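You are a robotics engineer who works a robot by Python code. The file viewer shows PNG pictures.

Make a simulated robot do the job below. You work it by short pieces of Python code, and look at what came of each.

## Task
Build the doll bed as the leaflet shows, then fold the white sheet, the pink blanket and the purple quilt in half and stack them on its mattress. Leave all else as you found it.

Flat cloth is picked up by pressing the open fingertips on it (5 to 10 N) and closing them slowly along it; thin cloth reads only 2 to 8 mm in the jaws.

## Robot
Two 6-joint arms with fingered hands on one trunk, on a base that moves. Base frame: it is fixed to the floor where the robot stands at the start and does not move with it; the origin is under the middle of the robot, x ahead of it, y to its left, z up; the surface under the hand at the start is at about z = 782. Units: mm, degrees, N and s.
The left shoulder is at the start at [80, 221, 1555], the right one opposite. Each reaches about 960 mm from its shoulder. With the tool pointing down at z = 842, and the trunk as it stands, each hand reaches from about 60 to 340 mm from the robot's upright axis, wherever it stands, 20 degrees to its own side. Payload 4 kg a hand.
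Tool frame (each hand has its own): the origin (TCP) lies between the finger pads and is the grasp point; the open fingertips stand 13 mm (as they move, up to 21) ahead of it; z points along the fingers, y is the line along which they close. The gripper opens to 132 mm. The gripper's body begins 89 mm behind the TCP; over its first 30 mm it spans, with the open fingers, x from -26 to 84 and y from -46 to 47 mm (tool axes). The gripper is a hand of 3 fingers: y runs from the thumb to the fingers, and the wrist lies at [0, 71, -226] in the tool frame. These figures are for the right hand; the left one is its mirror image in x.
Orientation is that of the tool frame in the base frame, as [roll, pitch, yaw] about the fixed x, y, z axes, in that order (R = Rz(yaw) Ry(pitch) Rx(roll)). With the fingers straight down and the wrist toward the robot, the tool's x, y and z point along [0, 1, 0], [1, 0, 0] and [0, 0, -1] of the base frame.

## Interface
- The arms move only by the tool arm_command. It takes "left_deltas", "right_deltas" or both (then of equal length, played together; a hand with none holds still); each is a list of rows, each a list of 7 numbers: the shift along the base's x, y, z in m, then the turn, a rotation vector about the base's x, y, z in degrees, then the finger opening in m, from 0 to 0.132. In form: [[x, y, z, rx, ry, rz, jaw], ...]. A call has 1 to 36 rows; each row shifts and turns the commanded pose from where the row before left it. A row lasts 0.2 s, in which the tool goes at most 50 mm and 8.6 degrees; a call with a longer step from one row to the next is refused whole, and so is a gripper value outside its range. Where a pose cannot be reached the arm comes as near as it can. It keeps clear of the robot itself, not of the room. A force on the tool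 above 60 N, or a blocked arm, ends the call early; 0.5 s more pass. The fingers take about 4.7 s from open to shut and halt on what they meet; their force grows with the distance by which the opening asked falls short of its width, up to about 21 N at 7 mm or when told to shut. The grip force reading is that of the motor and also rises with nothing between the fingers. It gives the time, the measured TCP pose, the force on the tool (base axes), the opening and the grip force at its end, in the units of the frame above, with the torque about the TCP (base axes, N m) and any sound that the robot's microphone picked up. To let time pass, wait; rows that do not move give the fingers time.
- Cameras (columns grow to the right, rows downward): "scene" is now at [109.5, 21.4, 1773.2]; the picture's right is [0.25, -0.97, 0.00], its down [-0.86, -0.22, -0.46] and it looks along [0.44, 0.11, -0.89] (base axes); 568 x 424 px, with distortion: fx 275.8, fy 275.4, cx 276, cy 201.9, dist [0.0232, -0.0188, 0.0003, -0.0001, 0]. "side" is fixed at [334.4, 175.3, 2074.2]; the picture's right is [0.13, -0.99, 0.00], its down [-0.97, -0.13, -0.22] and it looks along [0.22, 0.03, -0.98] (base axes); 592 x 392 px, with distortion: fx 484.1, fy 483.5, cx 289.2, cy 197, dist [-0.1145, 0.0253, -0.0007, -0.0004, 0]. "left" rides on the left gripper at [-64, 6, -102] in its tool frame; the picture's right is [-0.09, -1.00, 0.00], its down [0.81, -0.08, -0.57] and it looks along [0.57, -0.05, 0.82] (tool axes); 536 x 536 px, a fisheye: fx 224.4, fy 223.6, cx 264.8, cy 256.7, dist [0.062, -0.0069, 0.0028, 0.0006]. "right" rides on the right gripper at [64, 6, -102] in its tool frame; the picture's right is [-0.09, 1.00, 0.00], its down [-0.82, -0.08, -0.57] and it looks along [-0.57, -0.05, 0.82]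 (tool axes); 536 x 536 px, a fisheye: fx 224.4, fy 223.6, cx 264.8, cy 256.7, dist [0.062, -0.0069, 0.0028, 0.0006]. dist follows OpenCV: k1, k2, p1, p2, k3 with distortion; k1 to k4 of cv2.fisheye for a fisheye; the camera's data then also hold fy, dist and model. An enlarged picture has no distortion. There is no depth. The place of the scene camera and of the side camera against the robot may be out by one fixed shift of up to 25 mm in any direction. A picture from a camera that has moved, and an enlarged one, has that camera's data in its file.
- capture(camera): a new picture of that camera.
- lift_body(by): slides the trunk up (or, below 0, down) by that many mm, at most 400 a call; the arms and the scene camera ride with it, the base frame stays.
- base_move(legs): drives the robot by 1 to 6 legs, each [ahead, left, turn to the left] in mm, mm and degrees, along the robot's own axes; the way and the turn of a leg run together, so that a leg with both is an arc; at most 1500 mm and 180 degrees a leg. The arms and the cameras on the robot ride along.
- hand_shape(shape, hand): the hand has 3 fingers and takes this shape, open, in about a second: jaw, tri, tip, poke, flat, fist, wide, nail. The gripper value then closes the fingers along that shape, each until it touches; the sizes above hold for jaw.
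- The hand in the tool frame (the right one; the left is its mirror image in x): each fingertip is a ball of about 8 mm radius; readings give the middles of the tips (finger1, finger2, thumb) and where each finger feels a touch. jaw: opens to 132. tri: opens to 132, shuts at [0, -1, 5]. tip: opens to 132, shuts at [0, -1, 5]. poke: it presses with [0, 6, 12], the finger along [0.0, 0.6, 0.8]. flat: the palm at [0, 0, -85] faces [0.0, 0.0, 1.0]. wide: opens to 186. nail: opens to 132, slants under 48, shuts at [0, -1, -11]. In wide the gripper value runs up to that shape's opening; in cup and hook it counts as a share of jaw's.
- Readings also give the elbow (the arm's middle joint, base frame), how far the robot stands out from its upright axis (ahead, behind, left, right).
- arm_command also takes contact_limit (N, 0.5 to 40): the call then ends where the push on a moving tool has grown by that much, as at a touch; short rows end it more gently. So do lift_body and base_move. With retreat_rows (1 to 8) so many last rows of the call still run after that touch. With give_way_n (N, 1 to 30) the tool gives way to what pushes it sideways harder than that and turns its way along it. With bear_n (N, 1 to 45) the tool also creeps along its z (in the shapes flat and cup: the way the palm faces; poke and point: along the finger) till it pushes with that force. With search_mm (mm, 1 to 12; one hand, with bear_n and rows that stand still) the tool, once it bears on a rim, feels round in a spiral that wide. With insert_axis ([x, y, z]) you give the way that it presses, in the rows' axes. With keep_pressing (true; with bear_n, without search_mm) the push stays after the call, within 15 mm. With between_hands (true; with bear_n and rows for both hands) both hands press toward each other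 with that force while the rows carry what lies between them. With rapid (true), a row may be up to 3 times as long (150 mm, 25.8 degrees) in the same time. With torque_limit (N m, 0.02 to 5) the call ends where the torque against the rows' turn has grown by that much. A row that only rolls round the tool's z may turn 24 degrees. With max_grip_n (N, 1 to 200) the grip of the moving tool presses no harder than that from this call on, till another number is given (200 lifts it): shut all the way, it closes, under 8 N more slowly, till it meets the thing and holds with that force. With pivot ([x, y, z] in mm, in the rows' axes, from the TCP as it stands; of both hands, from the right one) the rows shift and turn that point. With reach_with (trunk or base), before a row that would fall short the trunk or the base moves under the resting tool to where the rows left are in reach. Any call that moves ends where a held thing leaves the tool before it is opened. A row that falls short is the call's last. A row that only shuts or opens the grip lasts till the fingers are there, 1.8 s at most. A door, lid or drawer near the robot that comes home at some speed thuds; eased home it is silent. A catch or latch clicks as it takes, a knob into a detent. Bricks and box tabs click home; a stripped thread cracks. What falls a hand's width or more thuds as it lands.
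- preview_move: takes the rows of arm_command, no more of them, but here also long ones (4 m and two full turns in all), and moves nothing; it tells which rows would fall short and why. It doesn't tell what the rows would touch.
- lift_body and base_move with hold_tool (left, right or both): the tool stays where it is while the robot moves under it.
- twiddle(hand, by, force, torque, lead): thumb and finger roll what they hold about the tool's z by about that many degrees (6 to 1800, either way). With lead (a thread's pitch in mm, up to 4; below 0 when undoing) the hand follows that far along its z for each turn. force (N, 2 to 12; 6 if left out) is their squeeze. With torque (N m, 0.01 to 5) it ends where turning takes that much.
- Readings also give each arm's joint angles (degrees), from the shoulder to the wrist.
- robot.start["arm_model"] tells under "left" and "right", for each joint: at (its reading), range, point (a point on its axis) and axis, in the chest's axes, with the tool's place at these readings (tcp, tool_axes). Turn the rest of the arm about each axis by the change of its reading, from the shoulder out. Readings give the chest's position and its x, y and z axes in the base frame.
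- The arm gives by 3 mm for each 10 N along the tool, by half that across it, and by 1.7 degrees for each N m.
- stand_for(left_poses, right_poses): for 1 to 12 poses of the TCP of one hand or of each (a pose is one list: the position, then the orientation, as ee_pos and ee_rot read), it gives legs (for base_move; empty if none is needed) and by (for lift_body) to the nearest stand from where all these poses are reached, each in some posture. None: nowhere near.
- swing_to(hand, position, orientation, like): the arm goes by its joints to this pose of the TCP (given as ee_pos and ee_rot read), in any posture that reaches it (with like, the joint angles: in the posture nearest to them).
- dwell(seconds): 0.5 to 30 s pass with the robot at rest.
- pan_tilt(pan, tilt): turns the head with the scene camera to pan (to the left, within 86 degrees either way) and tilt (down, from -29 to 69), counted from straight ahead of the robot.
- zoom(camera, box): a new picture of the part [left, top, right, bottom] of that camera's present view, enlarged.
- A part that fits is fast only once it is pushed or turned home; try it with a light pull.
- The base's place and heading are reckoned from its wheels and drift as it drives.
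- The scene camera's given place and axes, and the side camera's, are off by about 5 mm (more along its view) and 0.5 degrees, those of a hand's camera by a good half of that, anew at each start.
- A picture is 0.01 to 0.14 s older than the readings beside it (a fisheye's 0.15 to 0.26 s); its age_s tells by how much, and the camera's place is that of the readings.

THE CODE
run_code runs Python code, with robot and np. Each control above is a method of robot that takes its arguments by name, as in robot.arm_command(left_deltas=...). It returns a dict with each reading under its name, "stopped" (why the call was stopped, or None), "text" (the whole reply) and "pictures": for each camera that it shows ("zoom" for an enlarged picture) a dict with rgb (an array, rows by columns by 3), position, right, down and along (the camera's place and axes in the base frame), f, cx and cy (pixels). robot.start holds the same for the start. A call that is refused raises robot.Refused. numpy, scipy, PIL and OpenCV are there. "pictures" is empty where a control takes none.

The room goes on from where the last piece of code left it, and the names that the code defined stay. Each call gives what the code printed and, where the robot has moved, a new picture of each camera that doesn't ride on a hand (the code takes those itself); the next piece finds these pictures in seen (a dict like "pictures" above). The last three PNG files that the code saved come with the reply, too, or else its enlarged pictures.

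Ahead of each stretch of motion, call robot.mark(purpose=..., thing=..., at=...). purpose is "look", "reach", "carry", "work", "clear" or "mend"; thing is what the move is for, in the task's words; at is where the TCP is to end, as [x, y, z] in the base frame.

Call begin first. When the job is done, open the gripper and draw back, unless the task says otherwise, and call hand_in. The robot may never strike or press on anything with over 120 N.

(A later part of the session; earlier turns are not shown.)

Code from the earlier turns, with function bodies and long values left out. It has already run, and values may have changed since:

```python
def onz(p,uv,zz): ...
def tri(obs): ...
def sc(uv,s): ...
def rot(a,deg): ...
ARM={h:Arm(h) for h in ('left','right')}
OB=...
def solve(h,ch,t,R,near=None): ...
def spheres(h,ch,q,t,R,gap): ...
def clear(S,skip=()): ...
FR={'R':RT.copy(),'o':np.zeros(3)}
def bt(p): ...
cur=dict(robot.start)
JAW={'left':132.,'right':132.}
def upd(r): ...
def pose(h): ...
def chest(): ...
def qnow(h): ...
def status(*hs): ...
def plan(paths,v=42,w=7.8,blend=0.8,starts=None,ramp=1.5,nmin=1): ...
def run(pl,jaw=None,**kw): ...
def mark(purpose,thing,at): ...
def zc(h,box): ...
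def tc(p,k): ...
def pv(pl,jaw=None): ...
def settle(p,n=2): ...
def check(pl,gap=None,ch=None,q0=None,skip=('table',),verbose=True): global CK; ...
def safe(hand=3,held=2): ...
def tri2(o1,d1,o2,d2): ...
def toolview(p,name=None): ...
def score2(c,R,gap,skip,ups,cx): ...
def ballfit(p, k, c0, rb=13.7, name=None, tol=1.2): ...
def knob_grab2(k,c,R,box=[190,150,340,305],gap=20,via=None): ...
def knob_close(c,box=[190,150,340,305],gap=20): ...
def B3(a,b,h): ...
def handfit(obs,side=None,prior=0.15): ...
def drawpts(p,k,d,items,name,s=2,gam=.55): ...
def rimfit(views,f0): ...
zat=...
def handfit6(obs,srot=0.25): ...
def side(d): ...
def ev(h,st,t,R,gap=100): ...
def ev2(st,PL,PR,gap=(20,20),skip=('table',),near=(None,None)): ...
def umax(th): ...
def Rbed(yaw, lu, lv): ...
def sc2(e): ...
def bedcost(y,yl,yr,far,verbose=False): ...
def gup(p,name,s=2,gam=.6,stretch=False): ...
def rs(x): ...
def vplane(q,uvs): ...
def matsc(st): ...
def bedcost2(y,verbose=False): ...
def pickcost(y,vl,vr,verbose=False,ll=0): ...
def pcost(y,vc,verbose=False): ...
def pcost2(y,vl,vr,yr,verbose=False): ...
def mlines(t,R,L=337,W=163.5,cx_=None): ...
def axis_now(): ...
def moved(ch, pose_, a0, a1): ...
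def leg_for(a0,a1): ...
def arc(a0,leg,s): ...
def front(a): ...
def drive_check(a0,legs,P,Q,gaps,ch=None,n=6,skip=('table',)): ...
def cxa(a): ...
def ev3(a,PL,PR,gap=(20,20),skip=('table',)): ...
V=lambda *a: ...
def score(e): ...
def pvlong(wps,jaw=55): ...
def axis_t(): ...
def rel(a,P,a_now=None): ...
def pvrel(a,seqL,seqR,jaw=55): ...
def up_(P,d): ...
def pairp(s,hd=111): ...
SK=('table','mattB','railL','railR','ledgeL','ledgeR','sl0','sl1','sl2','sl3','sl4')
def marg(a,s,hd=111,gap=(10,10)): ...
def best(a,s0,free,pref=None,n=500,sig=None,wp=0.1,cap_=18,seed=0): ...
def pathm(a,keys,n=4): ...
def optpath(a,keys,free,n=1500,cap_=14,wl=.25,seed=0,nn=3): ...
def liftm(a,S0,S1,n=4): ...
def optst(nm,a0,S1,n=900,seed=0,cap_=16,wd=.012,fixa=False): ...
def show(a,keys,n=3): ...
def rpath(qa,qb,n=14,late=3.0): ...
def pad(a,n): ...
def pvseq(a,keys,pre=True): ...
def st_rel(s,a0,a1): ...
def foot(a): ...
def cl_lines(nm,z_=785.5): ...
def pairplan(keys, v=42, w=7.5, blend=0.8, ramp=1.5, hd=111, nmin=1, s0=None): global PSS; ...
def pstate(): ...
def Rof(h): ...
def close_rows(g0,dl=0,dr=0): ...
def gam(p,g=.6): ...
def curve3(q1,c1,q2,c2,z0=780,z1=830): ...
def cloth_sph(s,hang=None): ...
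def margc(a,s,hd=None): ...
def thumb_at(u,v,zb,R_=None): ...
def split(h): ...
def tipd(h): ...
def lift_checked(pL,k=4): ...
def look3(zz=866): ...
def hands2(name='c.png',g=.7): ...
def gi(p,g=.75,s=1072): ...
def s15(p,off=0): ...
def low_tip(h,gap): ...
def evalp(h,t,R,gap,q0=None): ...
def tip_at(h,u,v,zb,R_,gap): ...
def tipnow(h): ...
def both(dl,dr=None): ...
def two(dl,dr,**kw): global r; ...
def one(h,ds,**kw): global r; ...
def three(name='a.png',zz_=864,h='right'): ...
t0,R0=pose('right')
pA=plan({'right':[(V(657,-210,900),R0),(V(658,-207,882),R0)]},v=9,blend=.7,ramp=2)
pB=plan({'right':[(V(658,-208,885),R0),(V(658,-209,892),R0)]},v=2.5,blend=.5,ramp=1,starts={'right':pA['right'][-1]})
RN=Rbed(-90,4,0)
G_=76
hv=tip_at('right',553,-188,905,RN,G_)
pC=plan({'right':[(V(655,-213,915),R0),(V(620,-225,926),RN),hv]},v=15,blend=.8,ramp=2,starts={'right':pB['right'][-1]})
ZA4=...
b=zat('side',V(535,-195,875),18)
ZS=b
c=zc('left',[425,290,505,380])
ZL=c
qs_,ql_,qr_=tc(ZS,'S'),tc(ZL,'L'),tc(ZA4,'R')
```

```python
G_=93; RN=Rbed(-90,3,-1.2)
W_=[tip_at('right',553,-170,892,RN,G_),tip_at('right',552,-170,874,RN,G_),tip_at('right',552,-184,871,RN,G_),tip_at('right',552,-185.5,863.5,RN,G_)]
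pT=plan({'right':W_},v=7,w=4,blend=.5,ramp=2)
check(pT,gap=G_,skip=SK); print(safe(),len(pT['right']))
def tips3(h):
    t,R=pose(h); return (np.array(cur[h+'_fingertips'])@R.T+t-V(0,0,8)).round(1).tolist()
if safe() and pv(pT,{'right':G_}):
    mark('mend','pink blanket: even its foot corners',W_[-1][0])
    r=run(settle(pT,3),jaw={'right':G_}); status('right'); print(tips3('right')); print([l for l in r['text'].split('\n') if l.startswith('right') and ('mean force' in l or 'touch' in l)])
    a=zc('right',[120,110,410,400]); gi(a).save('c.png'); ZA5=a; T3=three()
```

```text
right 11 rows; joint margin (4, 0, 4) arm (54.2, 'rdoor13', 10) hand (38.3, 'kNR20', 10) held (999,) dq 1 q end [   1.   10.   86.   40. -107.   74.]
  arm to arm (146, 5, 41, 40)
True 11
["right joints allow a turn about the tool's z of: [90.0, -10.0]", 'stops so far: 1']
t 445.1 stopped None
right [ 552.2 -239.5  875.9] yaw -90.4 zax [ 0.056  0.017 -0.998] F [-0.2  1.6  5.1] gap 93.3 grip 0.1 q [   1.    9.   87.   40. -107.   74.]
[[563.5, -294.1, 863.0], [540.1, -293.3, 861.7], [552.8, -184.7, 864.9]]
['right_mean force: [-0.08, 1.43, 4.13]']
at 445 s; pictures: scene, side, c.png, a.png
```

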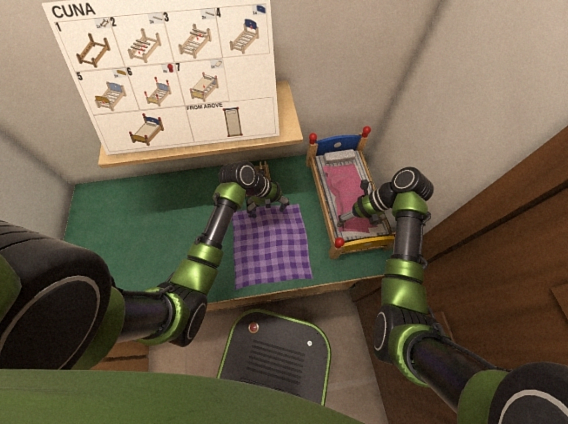

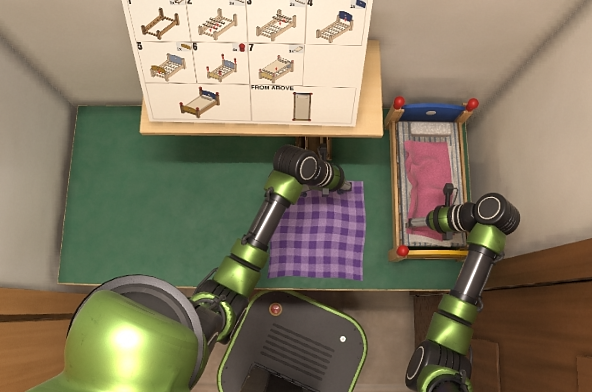

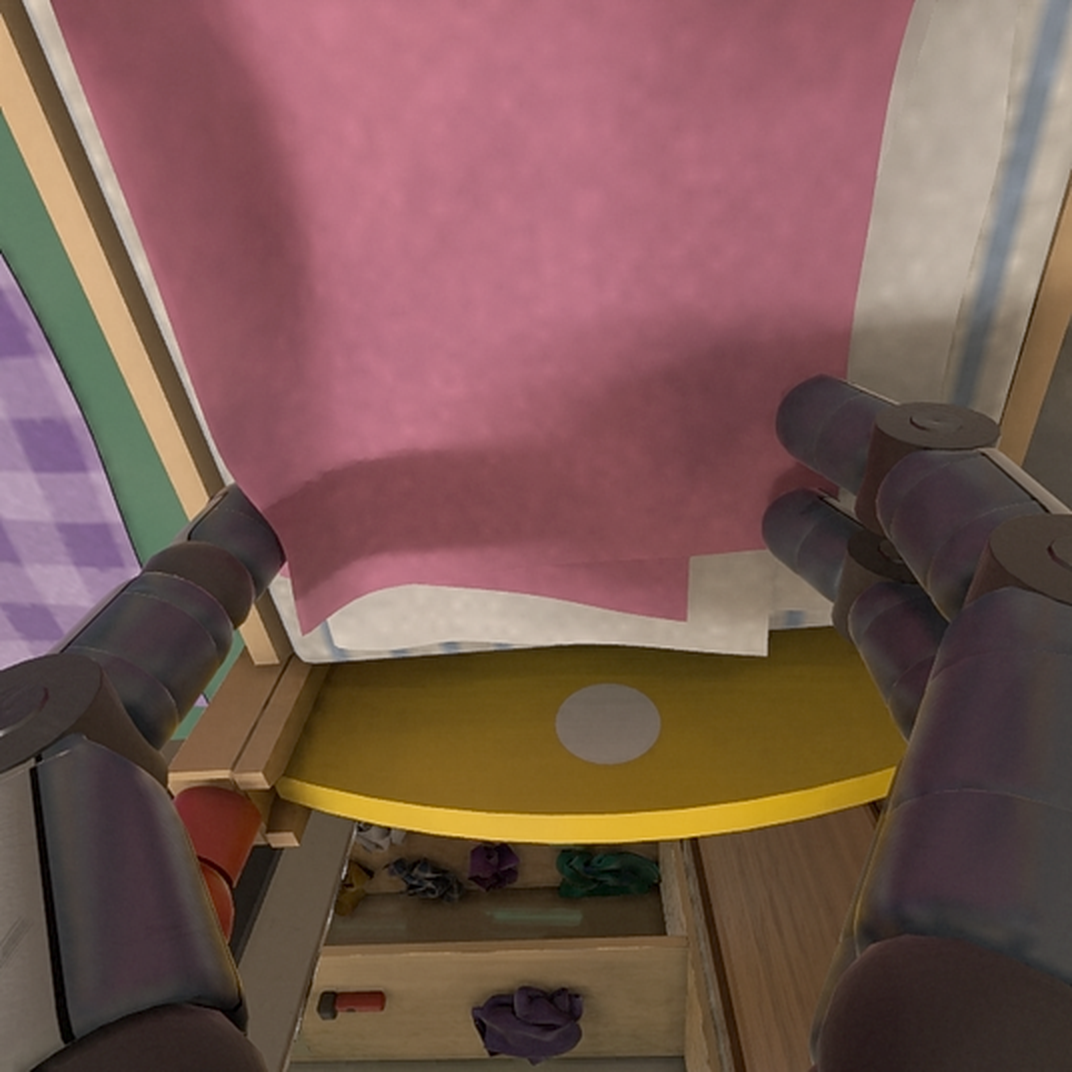

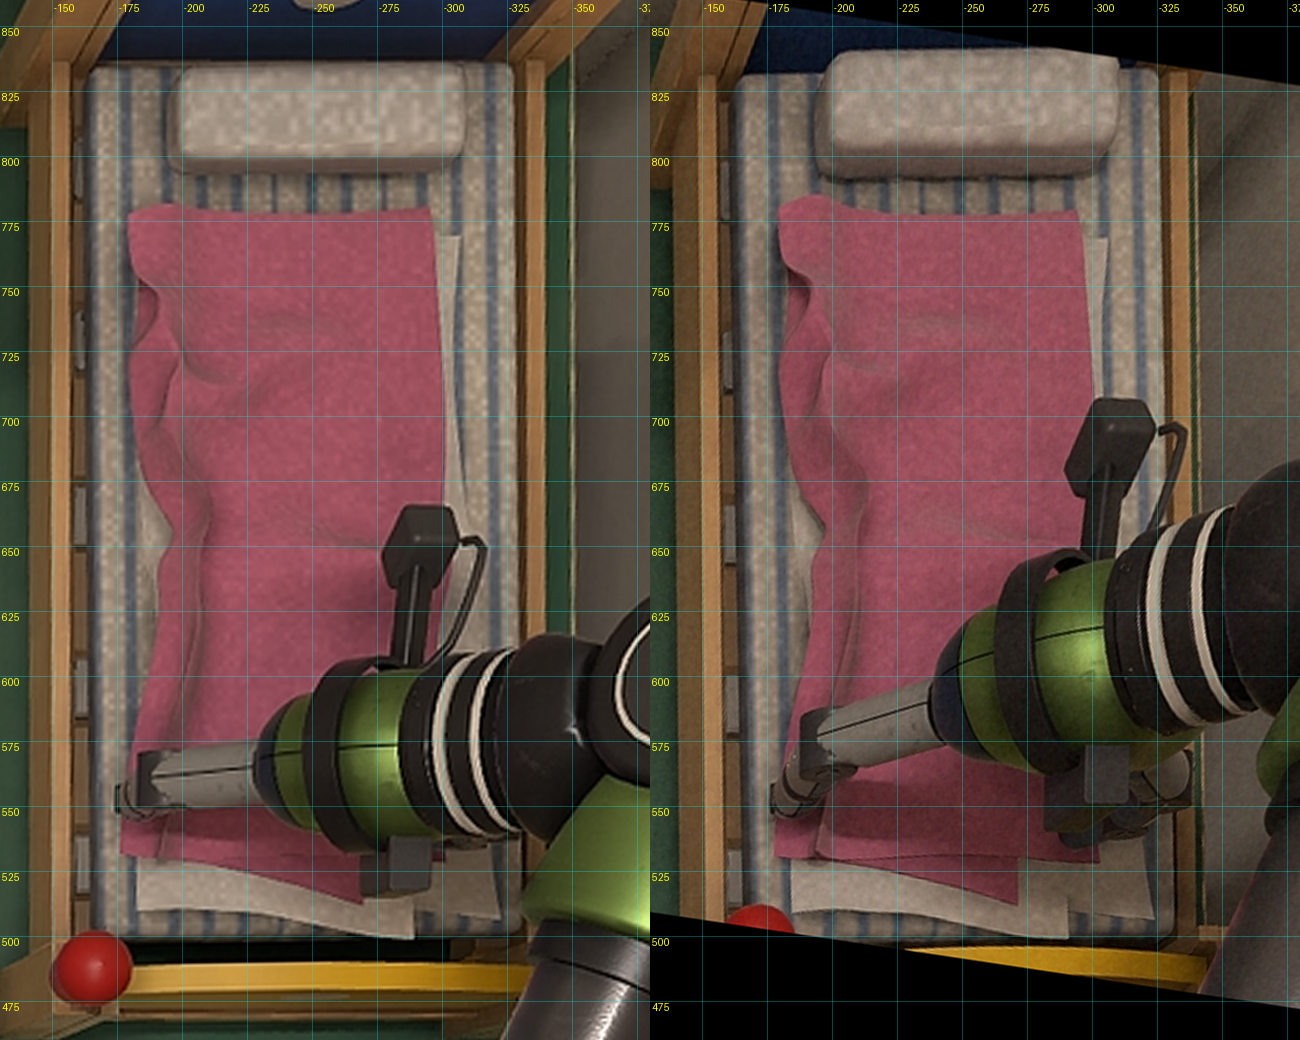

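```python
print([l for l in r['text'].split('\n') if l.startswith('right') and 'torque' in l])
def closing(h,g0,g1,n,dz=0,sgn=1,hold=2,du=0):
    global r
    gs=np.linspace(g0,g1,n+1)[1:]; d=(g0-g1)/2/n*sgn
    rows=[[*map(float,FR['R']@V(du/n,d,dz/n)/1000),0,0,0,float(g/1000)] for g in gs]+[[0,0,0,0,0,0,g1/1000]]*hold
    r=upd(robot.arm_command(**{h+'_deltas':rows})); JAW[h]=g1
    print(r['stopped'],tips3(h)); print([l for l in r['text'].split('\n') if l.startswith(h) and ('force' in l or 'torque' in l or 'gap' in l)])
closing('right',93,67,6,dz=0,hold=3)
a=zc('right',[120,110,410,400]); gi(a).save('c.png'); ZA6=a; T3=three()
```

```text
['right_ft_torque: [-0.31, 0.0, -0.01]']
None [[562.9, -267.9, 862.3], [539.3, -267.3, 861.7], [552.2, -182.3, 863.5]]
['right_force: [0.2, 1.6, 5.4]', 'right_mean force: [0.01, 1.31, 4.98]', 'right_ft_torque: [-0.15, 0.09, -0.02]', 'right_finger_gap: 67.0', 'right_grasp_force: 0.0']
at 447 s; pictures: scene, side, c.png, a.png
```

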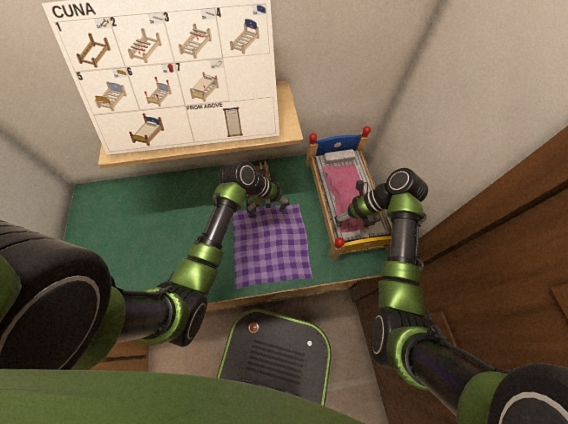

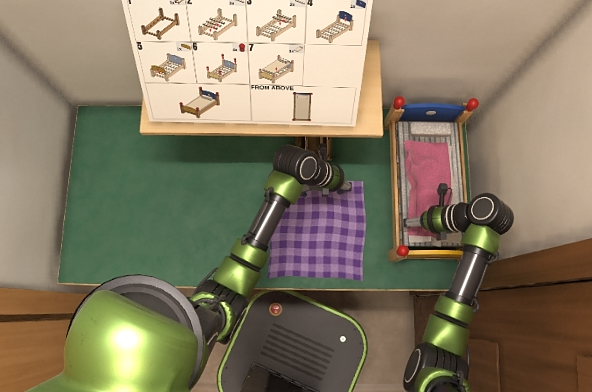

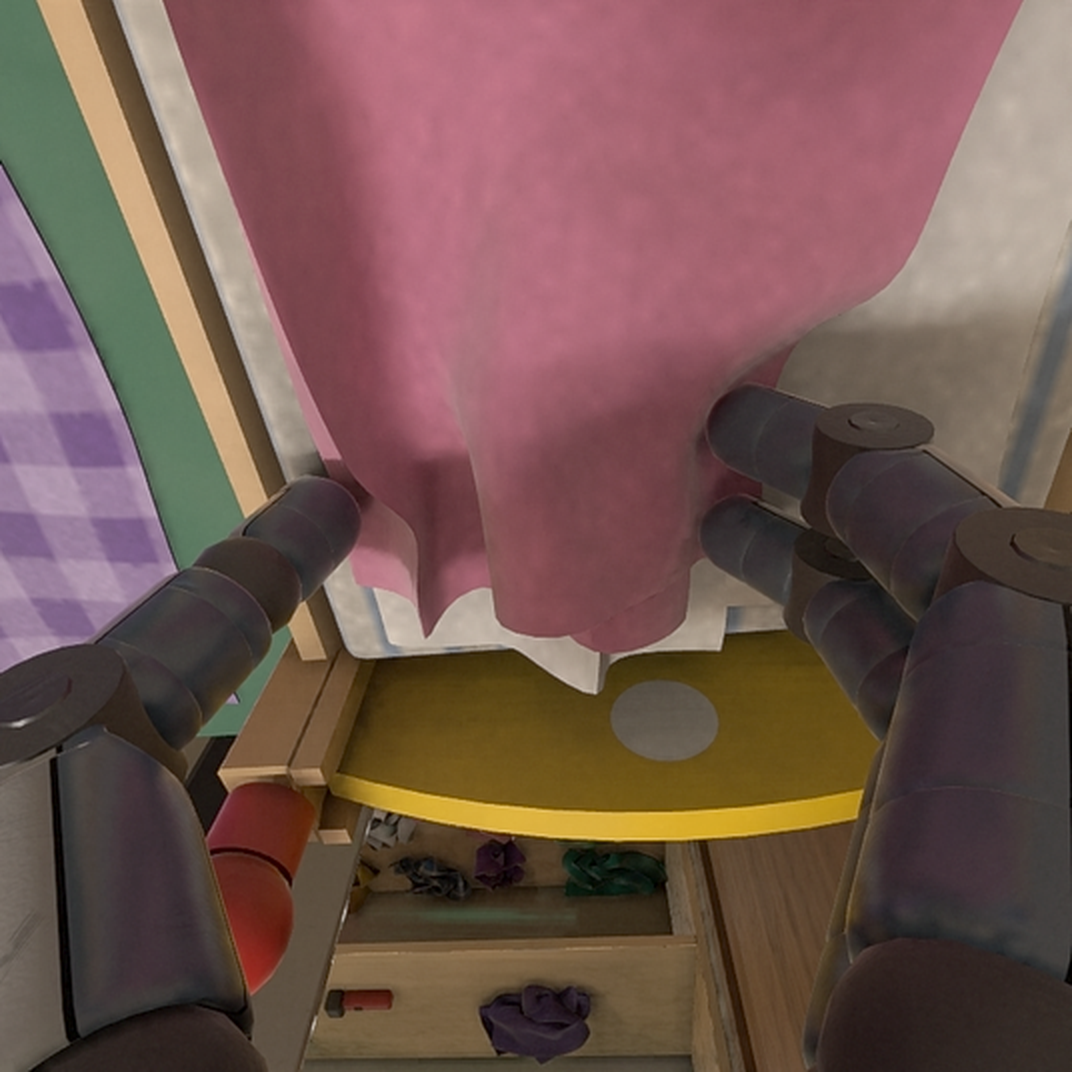

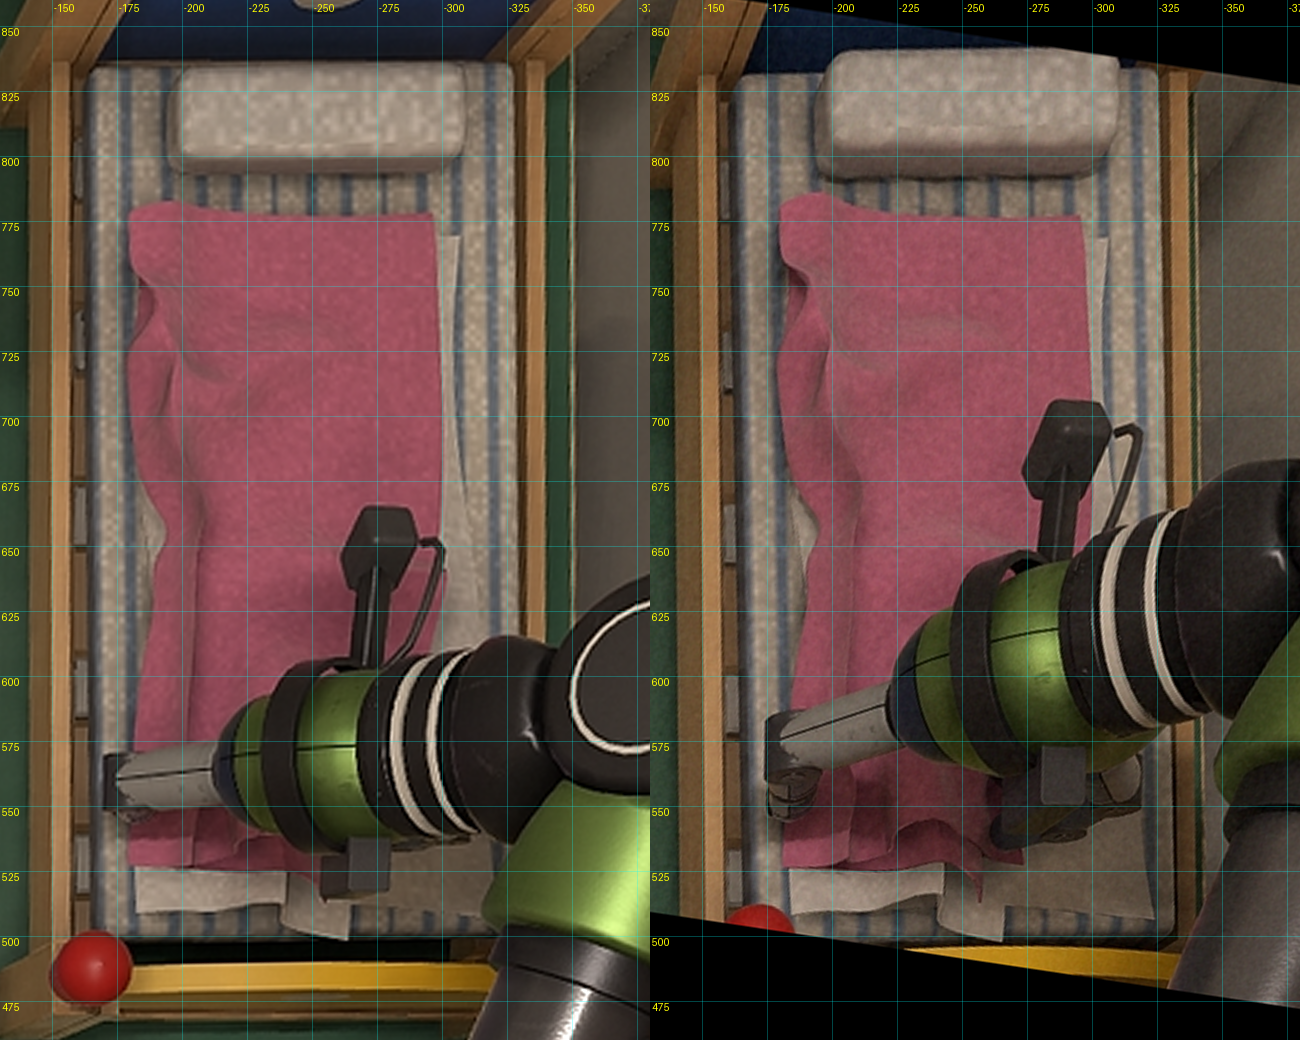

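```python
mark('mend','white sheet: pull the ruck out of its top layer',V(552,-240,876))
closing('right',67,94,6,dz=0,hold=3)
a=zc('right',[120,110,410,400]); gi(a).save('c.png'); ZA6=a; T3=three()
```

```text
None [[563.1, -296.2, 861.9], [538.9, -297.9, 860.7], [551.8, -185.3, 864.3]]
['right_force: [0.3, -1.0, 2.8]', 'right_mean force: [0.46, 0.08, 3.07]', 'right_ft_torque: [-0.19, 0.04, 0.03]', 'right_finger_gap: 93.9', 'right_grasp_force: 0.1']
at 450 s; pictures: scene, side, c.png, a.png
```

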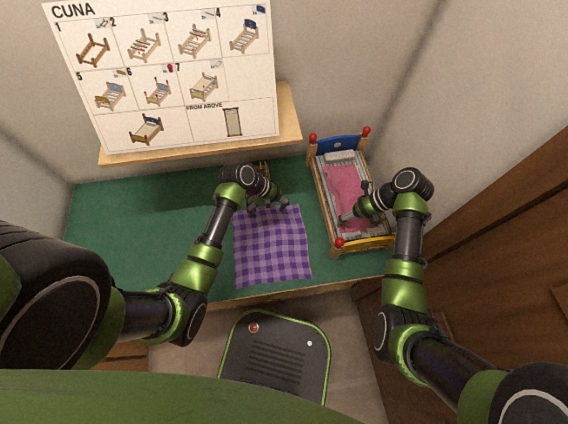

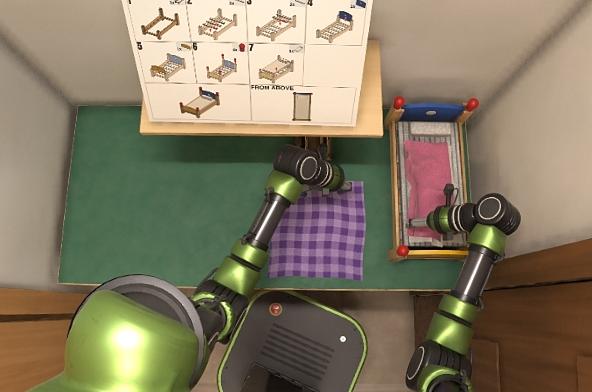

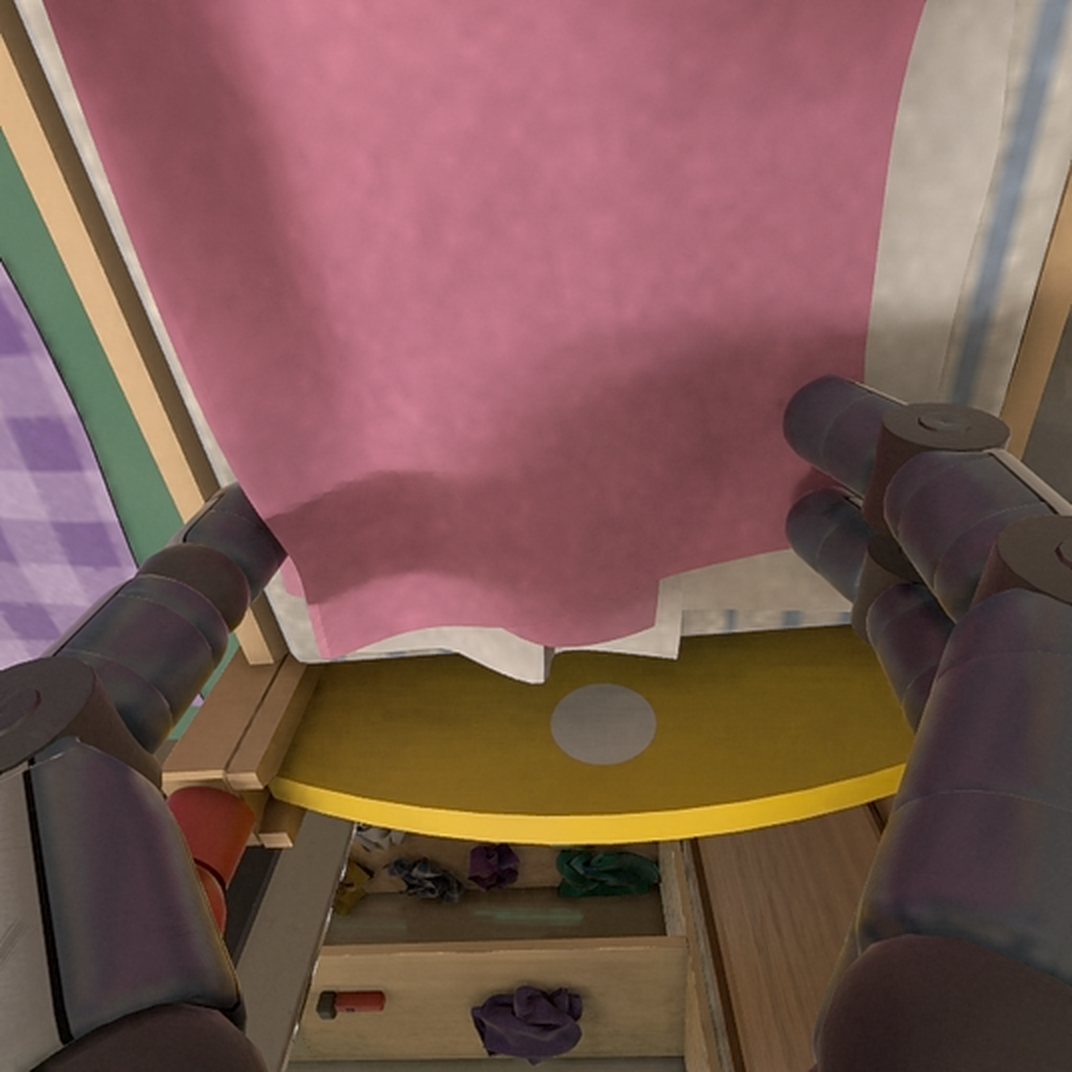

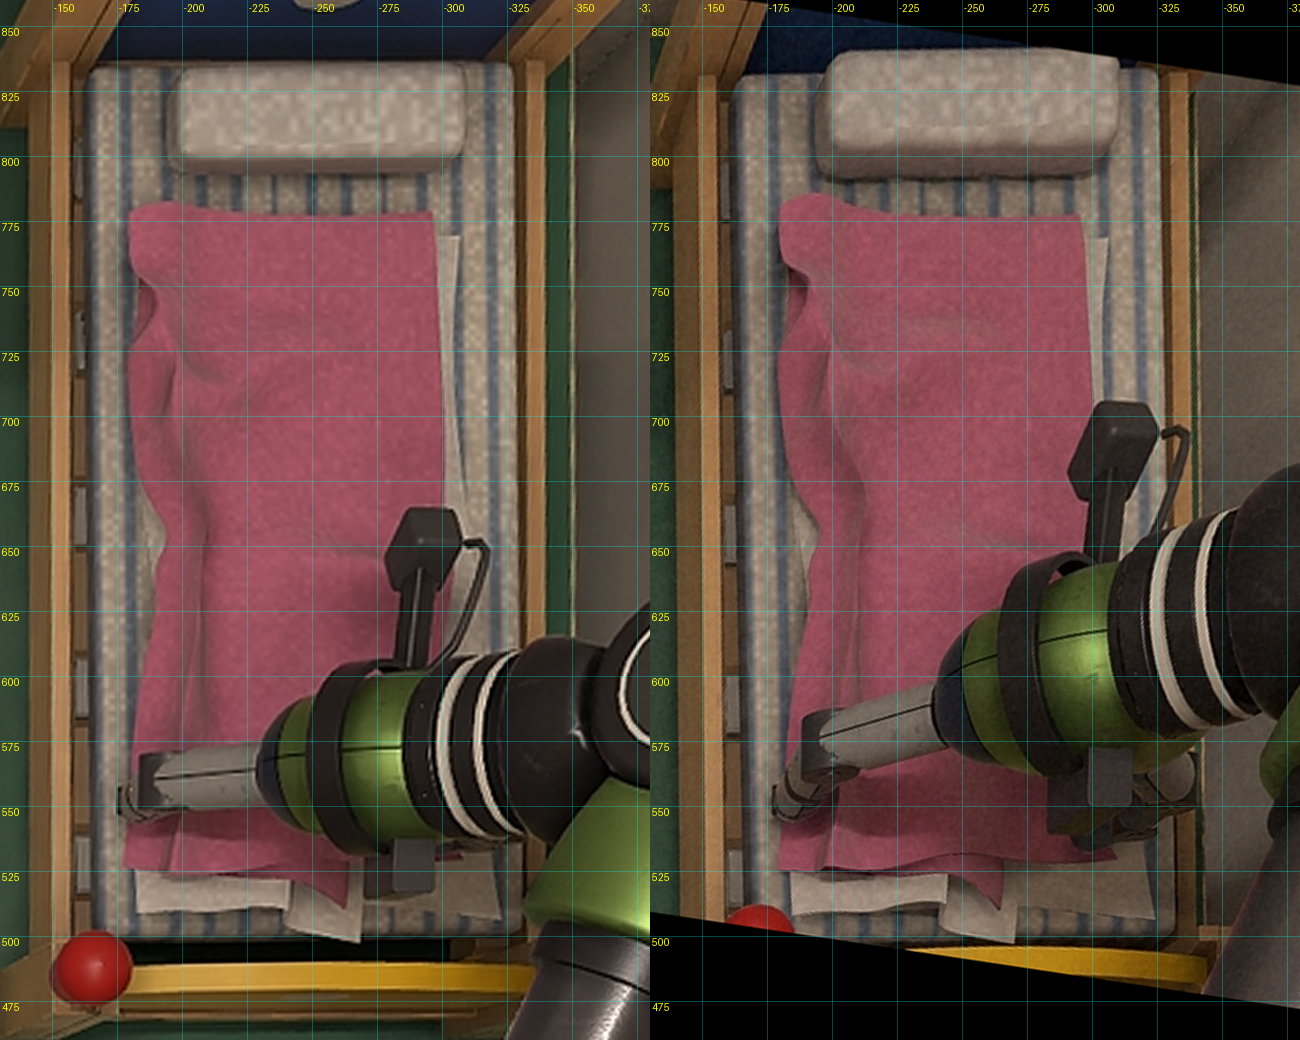

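```python
a=zc('right',[235,255,335,325]); gi(a).save('c.png'); ZA7=a; print(a['f'])
b=zat('side',V(518,-255,865),18); gi(b,.9,1184).save('a.png'); ZS=b
c=zat('scene',V(518,-255,865),13); gi(c,.9,1136).save('b.png'); ZC=c
ch=chest()
def fin_at(u,v,zb,R_,gap):   # the right hand's finger nearer the robot
    return (V(u,v,zb+8)-R_@V(-12,gap/2+8,4.5),R_)
for lu in (3,8):
  for lv in (-2,):
    for g in (130,100):
        R_=Rbed(-90,lu,lv)
        print(lu,lv,g,[ (lambda e:e and e[:5])(evalp('right',*fin_at(u_,v_,859,R_,g),g)) for u_,v_ in ((504,-256),(509,-308))])
for u_,lu,lv in [(755,15,0),(755,22,0),(740,15,0),(740,20,-5),(755,15,-8)]:
    print('L',u_,lu,lv,evalp('left',V(u_,-215,876),Rbed(90,lu,lv),50,q0=np.array([-12,20,60,70,-60,80.])))
```

```text
1146.9
3 -2 130 [(10, 4, (85.5, 'rdoor13'), (3.9, 'foot20'), (8.5, 'kNL27')), (6, 4, (37.9, 'rdoor13'), (8.3, 'foot20'), (10.7, 'kNL26'))]
3 -2 100 [(9, 4, (71.0, 'rdoor13'), (4.2, 'foot20'), (4.4, 'kNL27')), (5, 4, (24.6, 'rdoor13'), (7.5, 'kNR20'), (7.5, 'kNR20'))]
8 -2 130 [(13, 4, (82.3, 'rdoor13'), (0.8, 'foot20'), (4.7, 'kNL27')), (8, 4, (31.6, 'rdoor13'), (5.0, 'foot20'), (7.2, 'kNL26'))]
8 -2 100 [(11, 4, (67.4, 'rdoor13'), (-0.8, 'kNL27'), (-0.8, 'kNL27')), (7, 4, (17.0, 'rdoor13'), (5.2, 'foot20'), (5.9, 'kNR20'))]
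L 755 15 0 (47, 2, (4.9, 'shelf11'), (16.9, 'pillowB17'), (52.6, 'kFL6'), array([-24.,  33.,  49.,  25., -46., 120.]))
L 755 22 0 (51, 5, (25.6, 'shelf11'), (16.9, 'pillowB17'), (64.8, 'kFL6'), array([-26.,  30.,  54.,  19., -42., 121.]))
L 740 15 0 (50, 5, (14.7, 'shelf11'), (30.5, 'pillowB17'), (63.6, 'kFL6'), array([-25.,  31.,  53.,  23., -47., 122.]))
L 740 20 -5 (46, 5, (37.5, 'shelf11'), (30.4, 'pillowB17'), (78.1, 'kFL6'), array([-28.,  31.,  52.,  14., -46., 126.]))
L 755 15 -8 (39, 2, (25.8, 'shelf10'), (16.8, 'pillowB17'), (63.0, 'kFL6'), array([-26.,  39.,  41.,  16., -48., 125.]))
at 450 s; pictures: c.png, a.png, b.png
```

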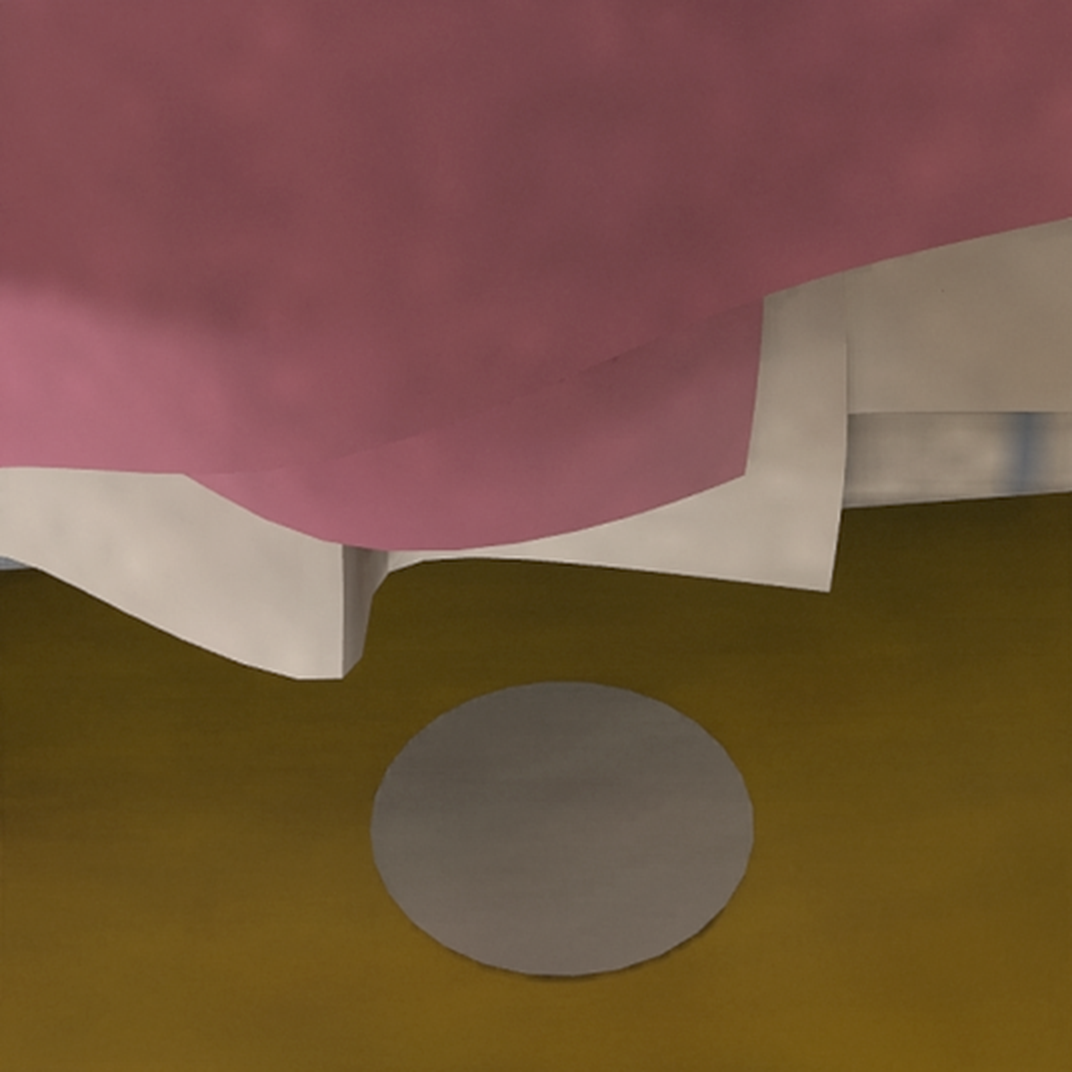

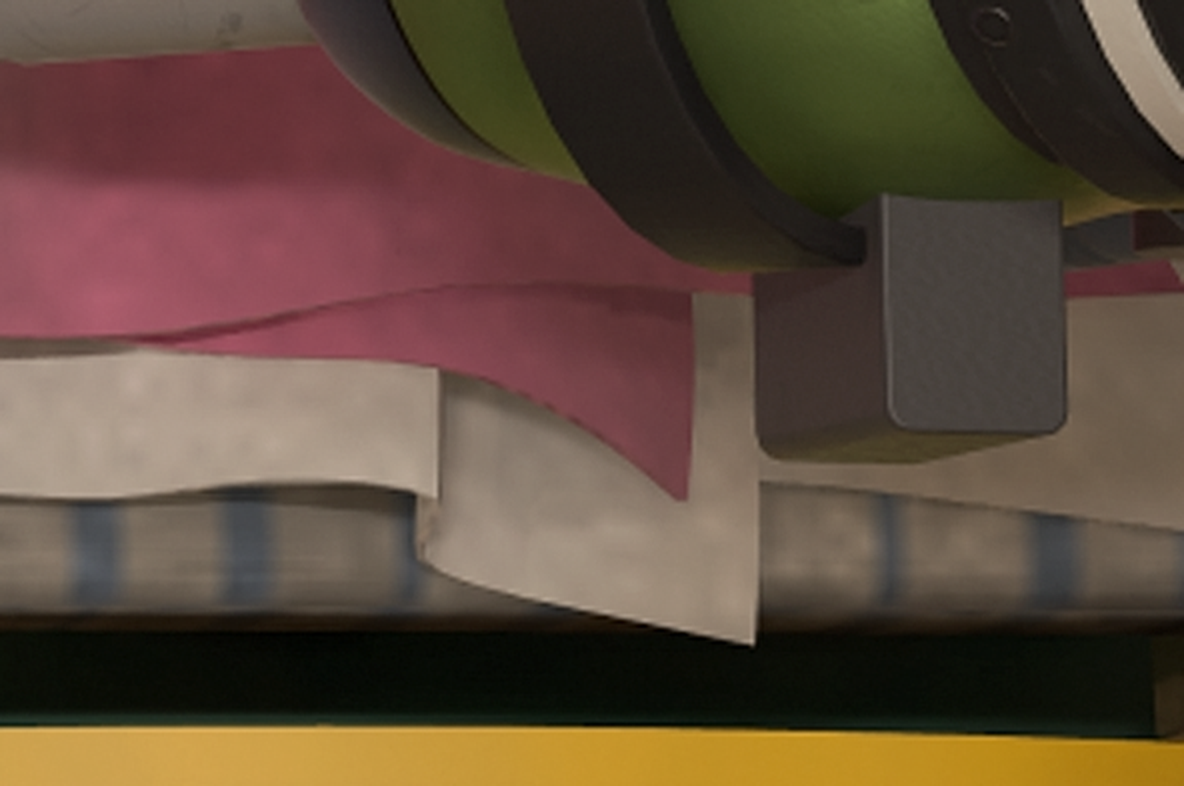

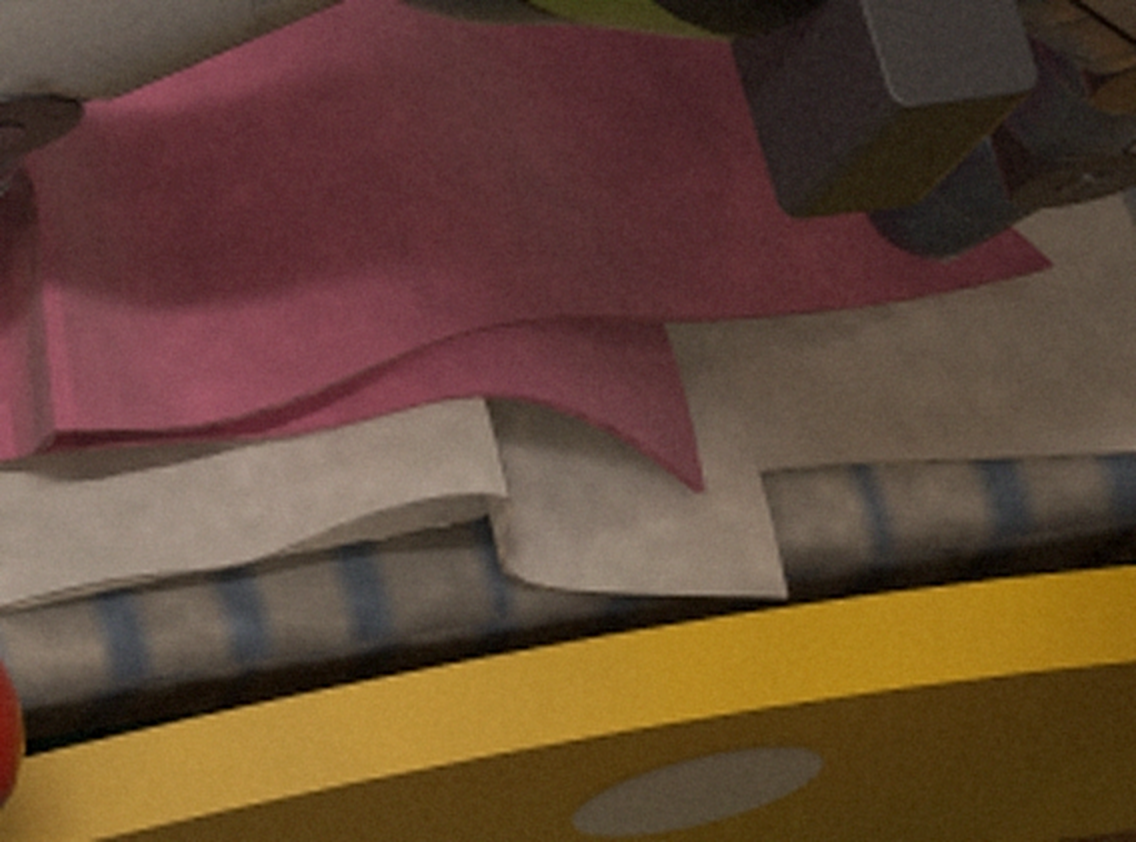

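```python
qs_,qc_,qr_=tc(ZS,'S'),tc(ZC,'C'),tc(ZA7,'R')
print('sheet top corner',*tri([(qs_,sc((754,646),2)),(qr_,sc((830,591),2))]))
print('pink bot corner',*tri([(qs_,sc((686,500),2)),(qr_,sc((745,474),2))]))
print('ruck crest end',*tri([(qs_,sc((438,499),2)),(qr_,sc((343,678),2))]))
for nm,p,z_ in [('top near edge',(430,567),860.5),('top near edge',(580,610),860.5),('bottom near edge',(765,480),859),('bottom near edge',(1100,520),859),('pink bot edge',(480,380),873),('pink bot edge',(580,420),869),('pink top edge',(600,287),871)]:
    print(nm,onz(qs_,sc(p,2),z_).round(1))
print('pink top corner',onz(qc_,sc((1052,266),2),861).round(1))
ch=chest(); qL0=qnow('left')
def lfin_at(u,v,zb,R_,gap):   # the left hand's finger nearer the robot
    c=[V(x,gap/2+8,4.5) for x in (12,-12)]; o=min(c,key=lambda p:(R_@p)[0]); return (V(u,v,zb+8)-R_@o,R_)
for phi in (0,-8):
  for lu in (0,3):
    R_=rot([0,0,1],phi)@Rbed(90,lu,0)
    print(phi,lu,[ (lambda e:e and e[:6])(evalp('left',*lfin_at(u_,v_,859,R_,g),g,q0=np.array([-20,20,80,30,-70,110.]))) for u_,v_,g in ((510,-252,50),(516,-296,6))])
print(cur['left_elbow'] if 'left_elbow' in cur else None, bt(np.array(cur['right_elbow'])).round(0))
```

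```text
sheet top corner [ 497.78510117 -270.40313878  860.39083727] [0.7, 0.7]
pink bot corner [ 510.37335674 -264.37897758  862.33684665] [0.7, 0.7]
ruck crest end [ 508.10853877 -237.82566496  876.95125789] [0.4, 0.4]
top near edge [ 504.4 -241.3  860.5]
top near edge [ 500.8 -254.4  860.5]
bottom near edge [ 512.8 -271.9  859. ]
bottom near edge [ 509.7 -301.4  859. ]
pink bot edge [ 519.3 -242.8  873. ]
pink bot edge [ 516.5 -252.6  869. ]
pink top edge [ 528.  -254.4  871. ]
pink top corner [ 530.4 -311.   861. ]
0 0 [(23, 5, (119.3, 'kNL11'), (10.4, 'foot14'), (12.6, 'kNR26'), array([-43.,  25.,  64.,  20., -53., 149.])), (24, 5, (118.4, 'rdoor13'), (15.8, 'foot14'), (18.6, 'kNR26'), array([-43.,  29.,  57.,  20., -50., 148.]))]
0 3 [(22, 5, (119.0, 'kNL11'), (8.4, 'foot14'), (10.2, 'kNR27'), array([-44.,  24.,  66.,  16., -52., 150.])), (23, 5, (115.6, 'rdoor13'), (13.9, 'foot14'), (16.3, 'kNR27'), array([-44.,  28.,  59.,  16., -50., 149.]))]
-8 0 [(33, 5, (119.9, 'kNL11'), (1.3, 'kNR27'), (1.3, 'kNR27'), array([-43.,  25.,  63.,  25., -56., 139.])), (35, 5, (118.9, 'rdoor13'), (11.5, 'kNR27'), (11.5, 'kNR27'), array([-43.,  30.,  55.,  26., -53., 137.]))]
-8 3 [(32, 5, (119.2, 'kNL11'), (-1.6, 'kNR27'), (-1.6, 'kNR27'), array([-44.,  24.,  65.,  22., -55., 140.])), (33, 5, (117.1, 'rdoor13'), (8.7, 'kNR27'), (8.7, 'kNR27'), array([-44.,  29.,  57.,  23., -52., 139.]))]
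[305.0, 296.0, 1091.0] [ 222. -176. 1103.]
at 450 s; pictures: none, as the robot has not moved
```

```python
RL0=rot([0,0,1],2)@Rbed(90,0,0)
Lposes=[lfin_at(510,-252,859,RL0,50),lfin_at(516,-296,859,RL0,6),(V(560,-200,930),Rbed(90,0,5)),(V(600,-100,960),Rbed(90,3,5))]
LS=[]
for t,R in Lposes:
    q=solve('left',ch,t,R,np.array([-43.,25,64,20,-53,149])); LS.append(np.vstack(spheres('left',ch,q,t,R,50)))
LS=np.vstack(LS); print(bt(np.array(cur['right_elbow'])).round(0), ch[0] if isinstance(ch,tuple) else None)
res=[]
import itertools
for u_,v_,z_,lu,lv in itertools.product((330,370,410),(-300,-250,-200,-150),(900,950,1000),(20,40,60),(0,20)):
    t=V(u_,v_,z_); R_=Rbed(-90,lu,lv); q=solve('right',ch,t,R_,qnow('right'))
    if q is None: continue
    a,H=spheres('right',ch,q,t,R_,76); S_=np.vstack([a,H]); m=np.minimum(q-ARM['right'].rng[:,0],ARM['right'].rng[:,1]-q).min()
    d=(np.linalg.norm(S_[:,None,:3]-LS[None,:,:3],axis=2)-S_[:,None,3]-LS[None,:,3]).min()
    res.append((min(d,clear(S_)[0],m*5),(u_,v_,z_,lu,lv),round(d),clear(S_),round(m),q.round(0).tolist()))
res.sort(key=lambda x:-x[0])
for x in res[:14]: print(x)
print({k:v.round(0).tolist() for k,v in OB.items() if 'door' in k or 'wall' in k})
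```

```text
[ 222. -176. 1103.] [ 147.17528978   96.38843498 1466.8       ]
(np.float64(25.054174496434698), (410, -300, 950, 20, 20), 25, (41.1, 'rdoor33'), 7, [15.0, -18.0, 127.0, 28.0, -108.0, 51.0])
(np.float64(23.61702262760346), (410, -250, 900, 20, 0), 27, (24.7, 'rdoor13'), 5, [20.0, -17.0, 116.0, 44.0, -110.0, 52.0])
(np.float64(21.447945086049955), (410, -300, 900, 20, 20), 21, (37.6, 'kNR25'), 6, [15.0, -19.0, 120.0, 27.0, -100.0, 47.0])
(np.float64(19.171003409925973), (410, -200, 900, 20, 0), 39, (46.2, 'foot25'), 4, [11.0, -22.0, 119.0, 44.0, -103.0, 58.0])
(np.float64(13.2181879277787), (410, -250, 950, 20, 20), 13, (60.3, 'kNR25'), 3, [5.0, -23.0, 130.0, 27.0, -102.0, 59.0])
(np.float64(10.891886373271529), (370, -300, 950, 20, 20), 61, (41.1, 'rdoor33'), 2, [21.0, -23.0, 131.0, 28.0, -109.0, 45.0])
(np.float64(8.965679181583397), (410, -250, 1000, 40, 0), 42, (26.0, 'rdoor13'), 2, [31.0, -23.0, 130.0, 58.0, -113.0, 43.0])
(np.float64(8.814478662871593), (410, -200, 950, 20, 0), 9, (50.3, 'kNL37'), 5, [11.0, -21.0, 127.0, 46.0, -109.0, 64.0])
(np.float64(8.722271213760457), (410, -250, 900, 40, 0), 65, (28.6, 'rdoor13'), 2, [31.0, -24.0, 114.0, 53.0, -104.0, 28.0])
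(np.float64(8.53935862359581), (410, -250, 900, 20, 20), 42, (48.7, 'foot25'), 2, [5.0, -24.0, 123.0, 26.0, -94.0, 55.0])
(np.float64(7.5089437750919785), (410, -250, 950, 40, 0), 56, (27.3, 'rdoor13'), 2, [31.0, -24.0, 123.0, 55.0, -108.0, 35.0])
(np.float64(6.554007126237693), (410, -250, 1000, 20, 20), 7, (77.1, 'kNL37'), 5, [5.0, -20.0, 137.0, 28.0, -110.0, 63.0])
(np.float64(6.097953475661768), (370, -250, 900, 20, 0), 62, (25.5, 'rdoor13'), 1, [26.0, -21.0, 119.0, 43.0, -114.0, 46.0])
(np.float64(5.98781530101153), (370, -300, 900, 20, 20), 59, (41.1, 'rdoor33'), 1, [21.0, -24.0, 123.0, 27.0, -101.0, 40.0])
{'rwall': [[-900.0, -900.0, 0.0], [2000.0, -428.0, 3000.0]], 'rdoor': [[-900.0, -900.0, 0.0], [470.0, -397.0, 3000.0]], 'lwall': [[-900.0, 766.0, 0.0], [2000.0, 1500.0, 3000.0]], 'ldoor': [[-900.0, 752.0, 0.0], [380.0, 1500.0, 3000.0]]}
at 450 s; pictures: none, as the robot has not moved
```

```python
res=[]
for u_,v_,z_,yaw,lu,lv in itertools.product((370,400,425),(-280,-230,-180),(860,900,950),(-90,-70,-45),(10,20,30),(0,15)):
    t=V(u_,v_,z_); R_=Rbed(yaw,lu,lv); q=solve('right',ch,t,R_,qnow('right'))
    if q is None: continue
    a,H=spheres('right',ch,q,t,R_,76); S_=np.vstack([a,H]); m=np.minimum(q-ARM['right'].rng[:,0],ARM['right'].rng[:,1]-q).min()
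    d=(np.linalg.norm(S_[:,None,:3]-LS[None,:,:3],axis=2)-S_[:,None,3]-LS[None,:,3]).min()
    res.append((round(min(d,clear(S_)[0],m*6)),(u_,v_,z_,yaw,lu,lv),round(d),clear(S_),round(m),q.round(0).tolist()))
res.sort(key=lambda x:-x[0])
for x in res[:14]: print(x)
print(ARM['right'].rng)
```

```text
(35, (400, -280, 860, -70, 20, 15), 51, (34.8, 'pNR25'), 7, [12.0, -19.0, 113.0, 21.0, -104.0, 31.0])
(34, (370, -280, 900, -90, 10, 15), 41, (52.0, 'rdoor13'), 6, [15.0, -20.0, 122.0, 26.0, -109.0, 55.0])
(34, (400, -230, 860, -90, 10, 0), 34, (43.8, 'rdoor13'), 6, [13.0, -15.0, 110.0, 39.0, -109.0, 59.0])
(34, (400, -230, 860, -90, 20, 0), 45, (45.2, 'rdoor13'), 6, [18.0, -20.0, 111.0, 43.0, -104.0, 48.0])
(34, (400, -230, 900, -90, 10, 15), 39, (57.3, 'foot25'), 6, [2.0, -20.0, 121.0, 27.0, -103.0, 67.0])
(33, (400, -230, 860, -90, 10, 15), 48, (39.6, 'kNL20'), 5, [2.0, -20.0, 115.0, 26.0, -97.0, 64.0])
(33, (400, -230, 900, -90, 20, 0), 43, (44.5, 'rdoor13'), 5, [18.0, -20.0, 118.0, 44.0, -108.0, 53.0])
(33, (400, -180, 900, -90, 10, 0), 33, (56.4, 'foot25'), 6, [4.0, -19.0, 119.0, 42.0, -107.0, 70.0])
(32, (370, -280, 860, -90, 10, 15), 45, (52.4, 'rdoor13'), 5, [15.0, -20.0, 115.0, 25.0, -103.0, 52.0])
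(31, (400, -280, 950, -90, 20, 15), 31, (49.4, 'rdoor13'), 5, [16.0, -20.0, 128.0, 32.0, -110.0, 52.0])
(31, (400, -180, 860, -90, 10, 0), 58, (31.1, 'kNL20'), 6, [4.0, -19.0, 113.0, 40.0, -102.0, 66.0])
(30, (425, -230, 860, -90, 10, 15), 30, (31.4, 'foot25'), 9, [-1.0, -16.0, 112.0, 27.0, -97.0, 66.0])
(29, (400, -280, 860, -90, 20, 15), 36, (47.5, 'pNR25'), 5, [17.0, -21.0, 114.0, 30.0, -97.0, 44.0])
(29, (400, -280, 860, -45, 20, 15), 50, (28.9, 'foot25'), 5, [6.0, -17.0, 113.0, 6.0, -110.0, 14.0])
[[-107.   107. ]
 [ -25.5  124. ]
 [   2.   147. ]
 [-164.   164. ]
 [-115.   115. ]
 [-172.   172. ]]
at 450 s; pictures: none, as the robot has not moved
```

```python
tr,Rr=pose('right'); tl,Rl=pose('left')
pr_=plan({'right':[(tr+V(0,1,10),Rr),(V(545,-238,925),Rbed(-90,8,8)),(V(500,-240,945),Rbed(-90,16,18)),(V(440,-236,938),Rbed(-90,16,18)),(V(402,-232,900),Rbed(-90,12,15))]},v=24,w=6,blend=.8,ramp=2)
G_=50; RL0=rot([0,0,1],2)@Rbed(90,1,0)
hv=lfin_at(511,-252,884,RL0,G_)
pl_=plan({'left':[(V(630,10,915),Rbed(89,4,3)),(V(600,-100,950),Rbed(90,6,5)),(V(565,-220,945),Rbed(91,3,2)),(hv[0]+V(6,3,22),RL0),hv]},v=32,w=6,blend=.9,ramp=2.5)
print(len(pr_['right']),len(pl_['left']))
def join(pl_,pr_,dl=0,dr=0):
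    L=[pose('left')]*dl+pl_['left']; R_=[pose('right')]*dr+pr_['right']; n=max(len(L),len(R_))
    return {'left':L+[L[-1]]*(n-len(L)),'right':R_+[R_[-1]]*(n-len(R_))}
pT=join(pl_,pr_,dl=4)
check(pT,gap={'left':60,'right':85},skip=SK); print(safe(),hv[0].round(1)); print(pv(pT,{'left':G_,'right':76}))
```

```text
12 16
left 20 rows; joint margin (19, 17, 5) arm (18.0, 'shelf12', 5) hand (14.8, 'foot12', 19) held (999,) dq 6 q end [-43.  24.  70.  16. -56. 153.]
right 20 rows; joint margin (5, 10, 1) arm (53.8, 'rdoor13', 0) hand (4.5, 'kNL25', 6) held (999,) dq 7 q end [   3.  -21.  122.   28. -102.   65.]
  arm to arm (48, 19, 23, 20)
True [ 524.1 -284.6  896.7]
True
at 450 s; pictures: scene, side
```

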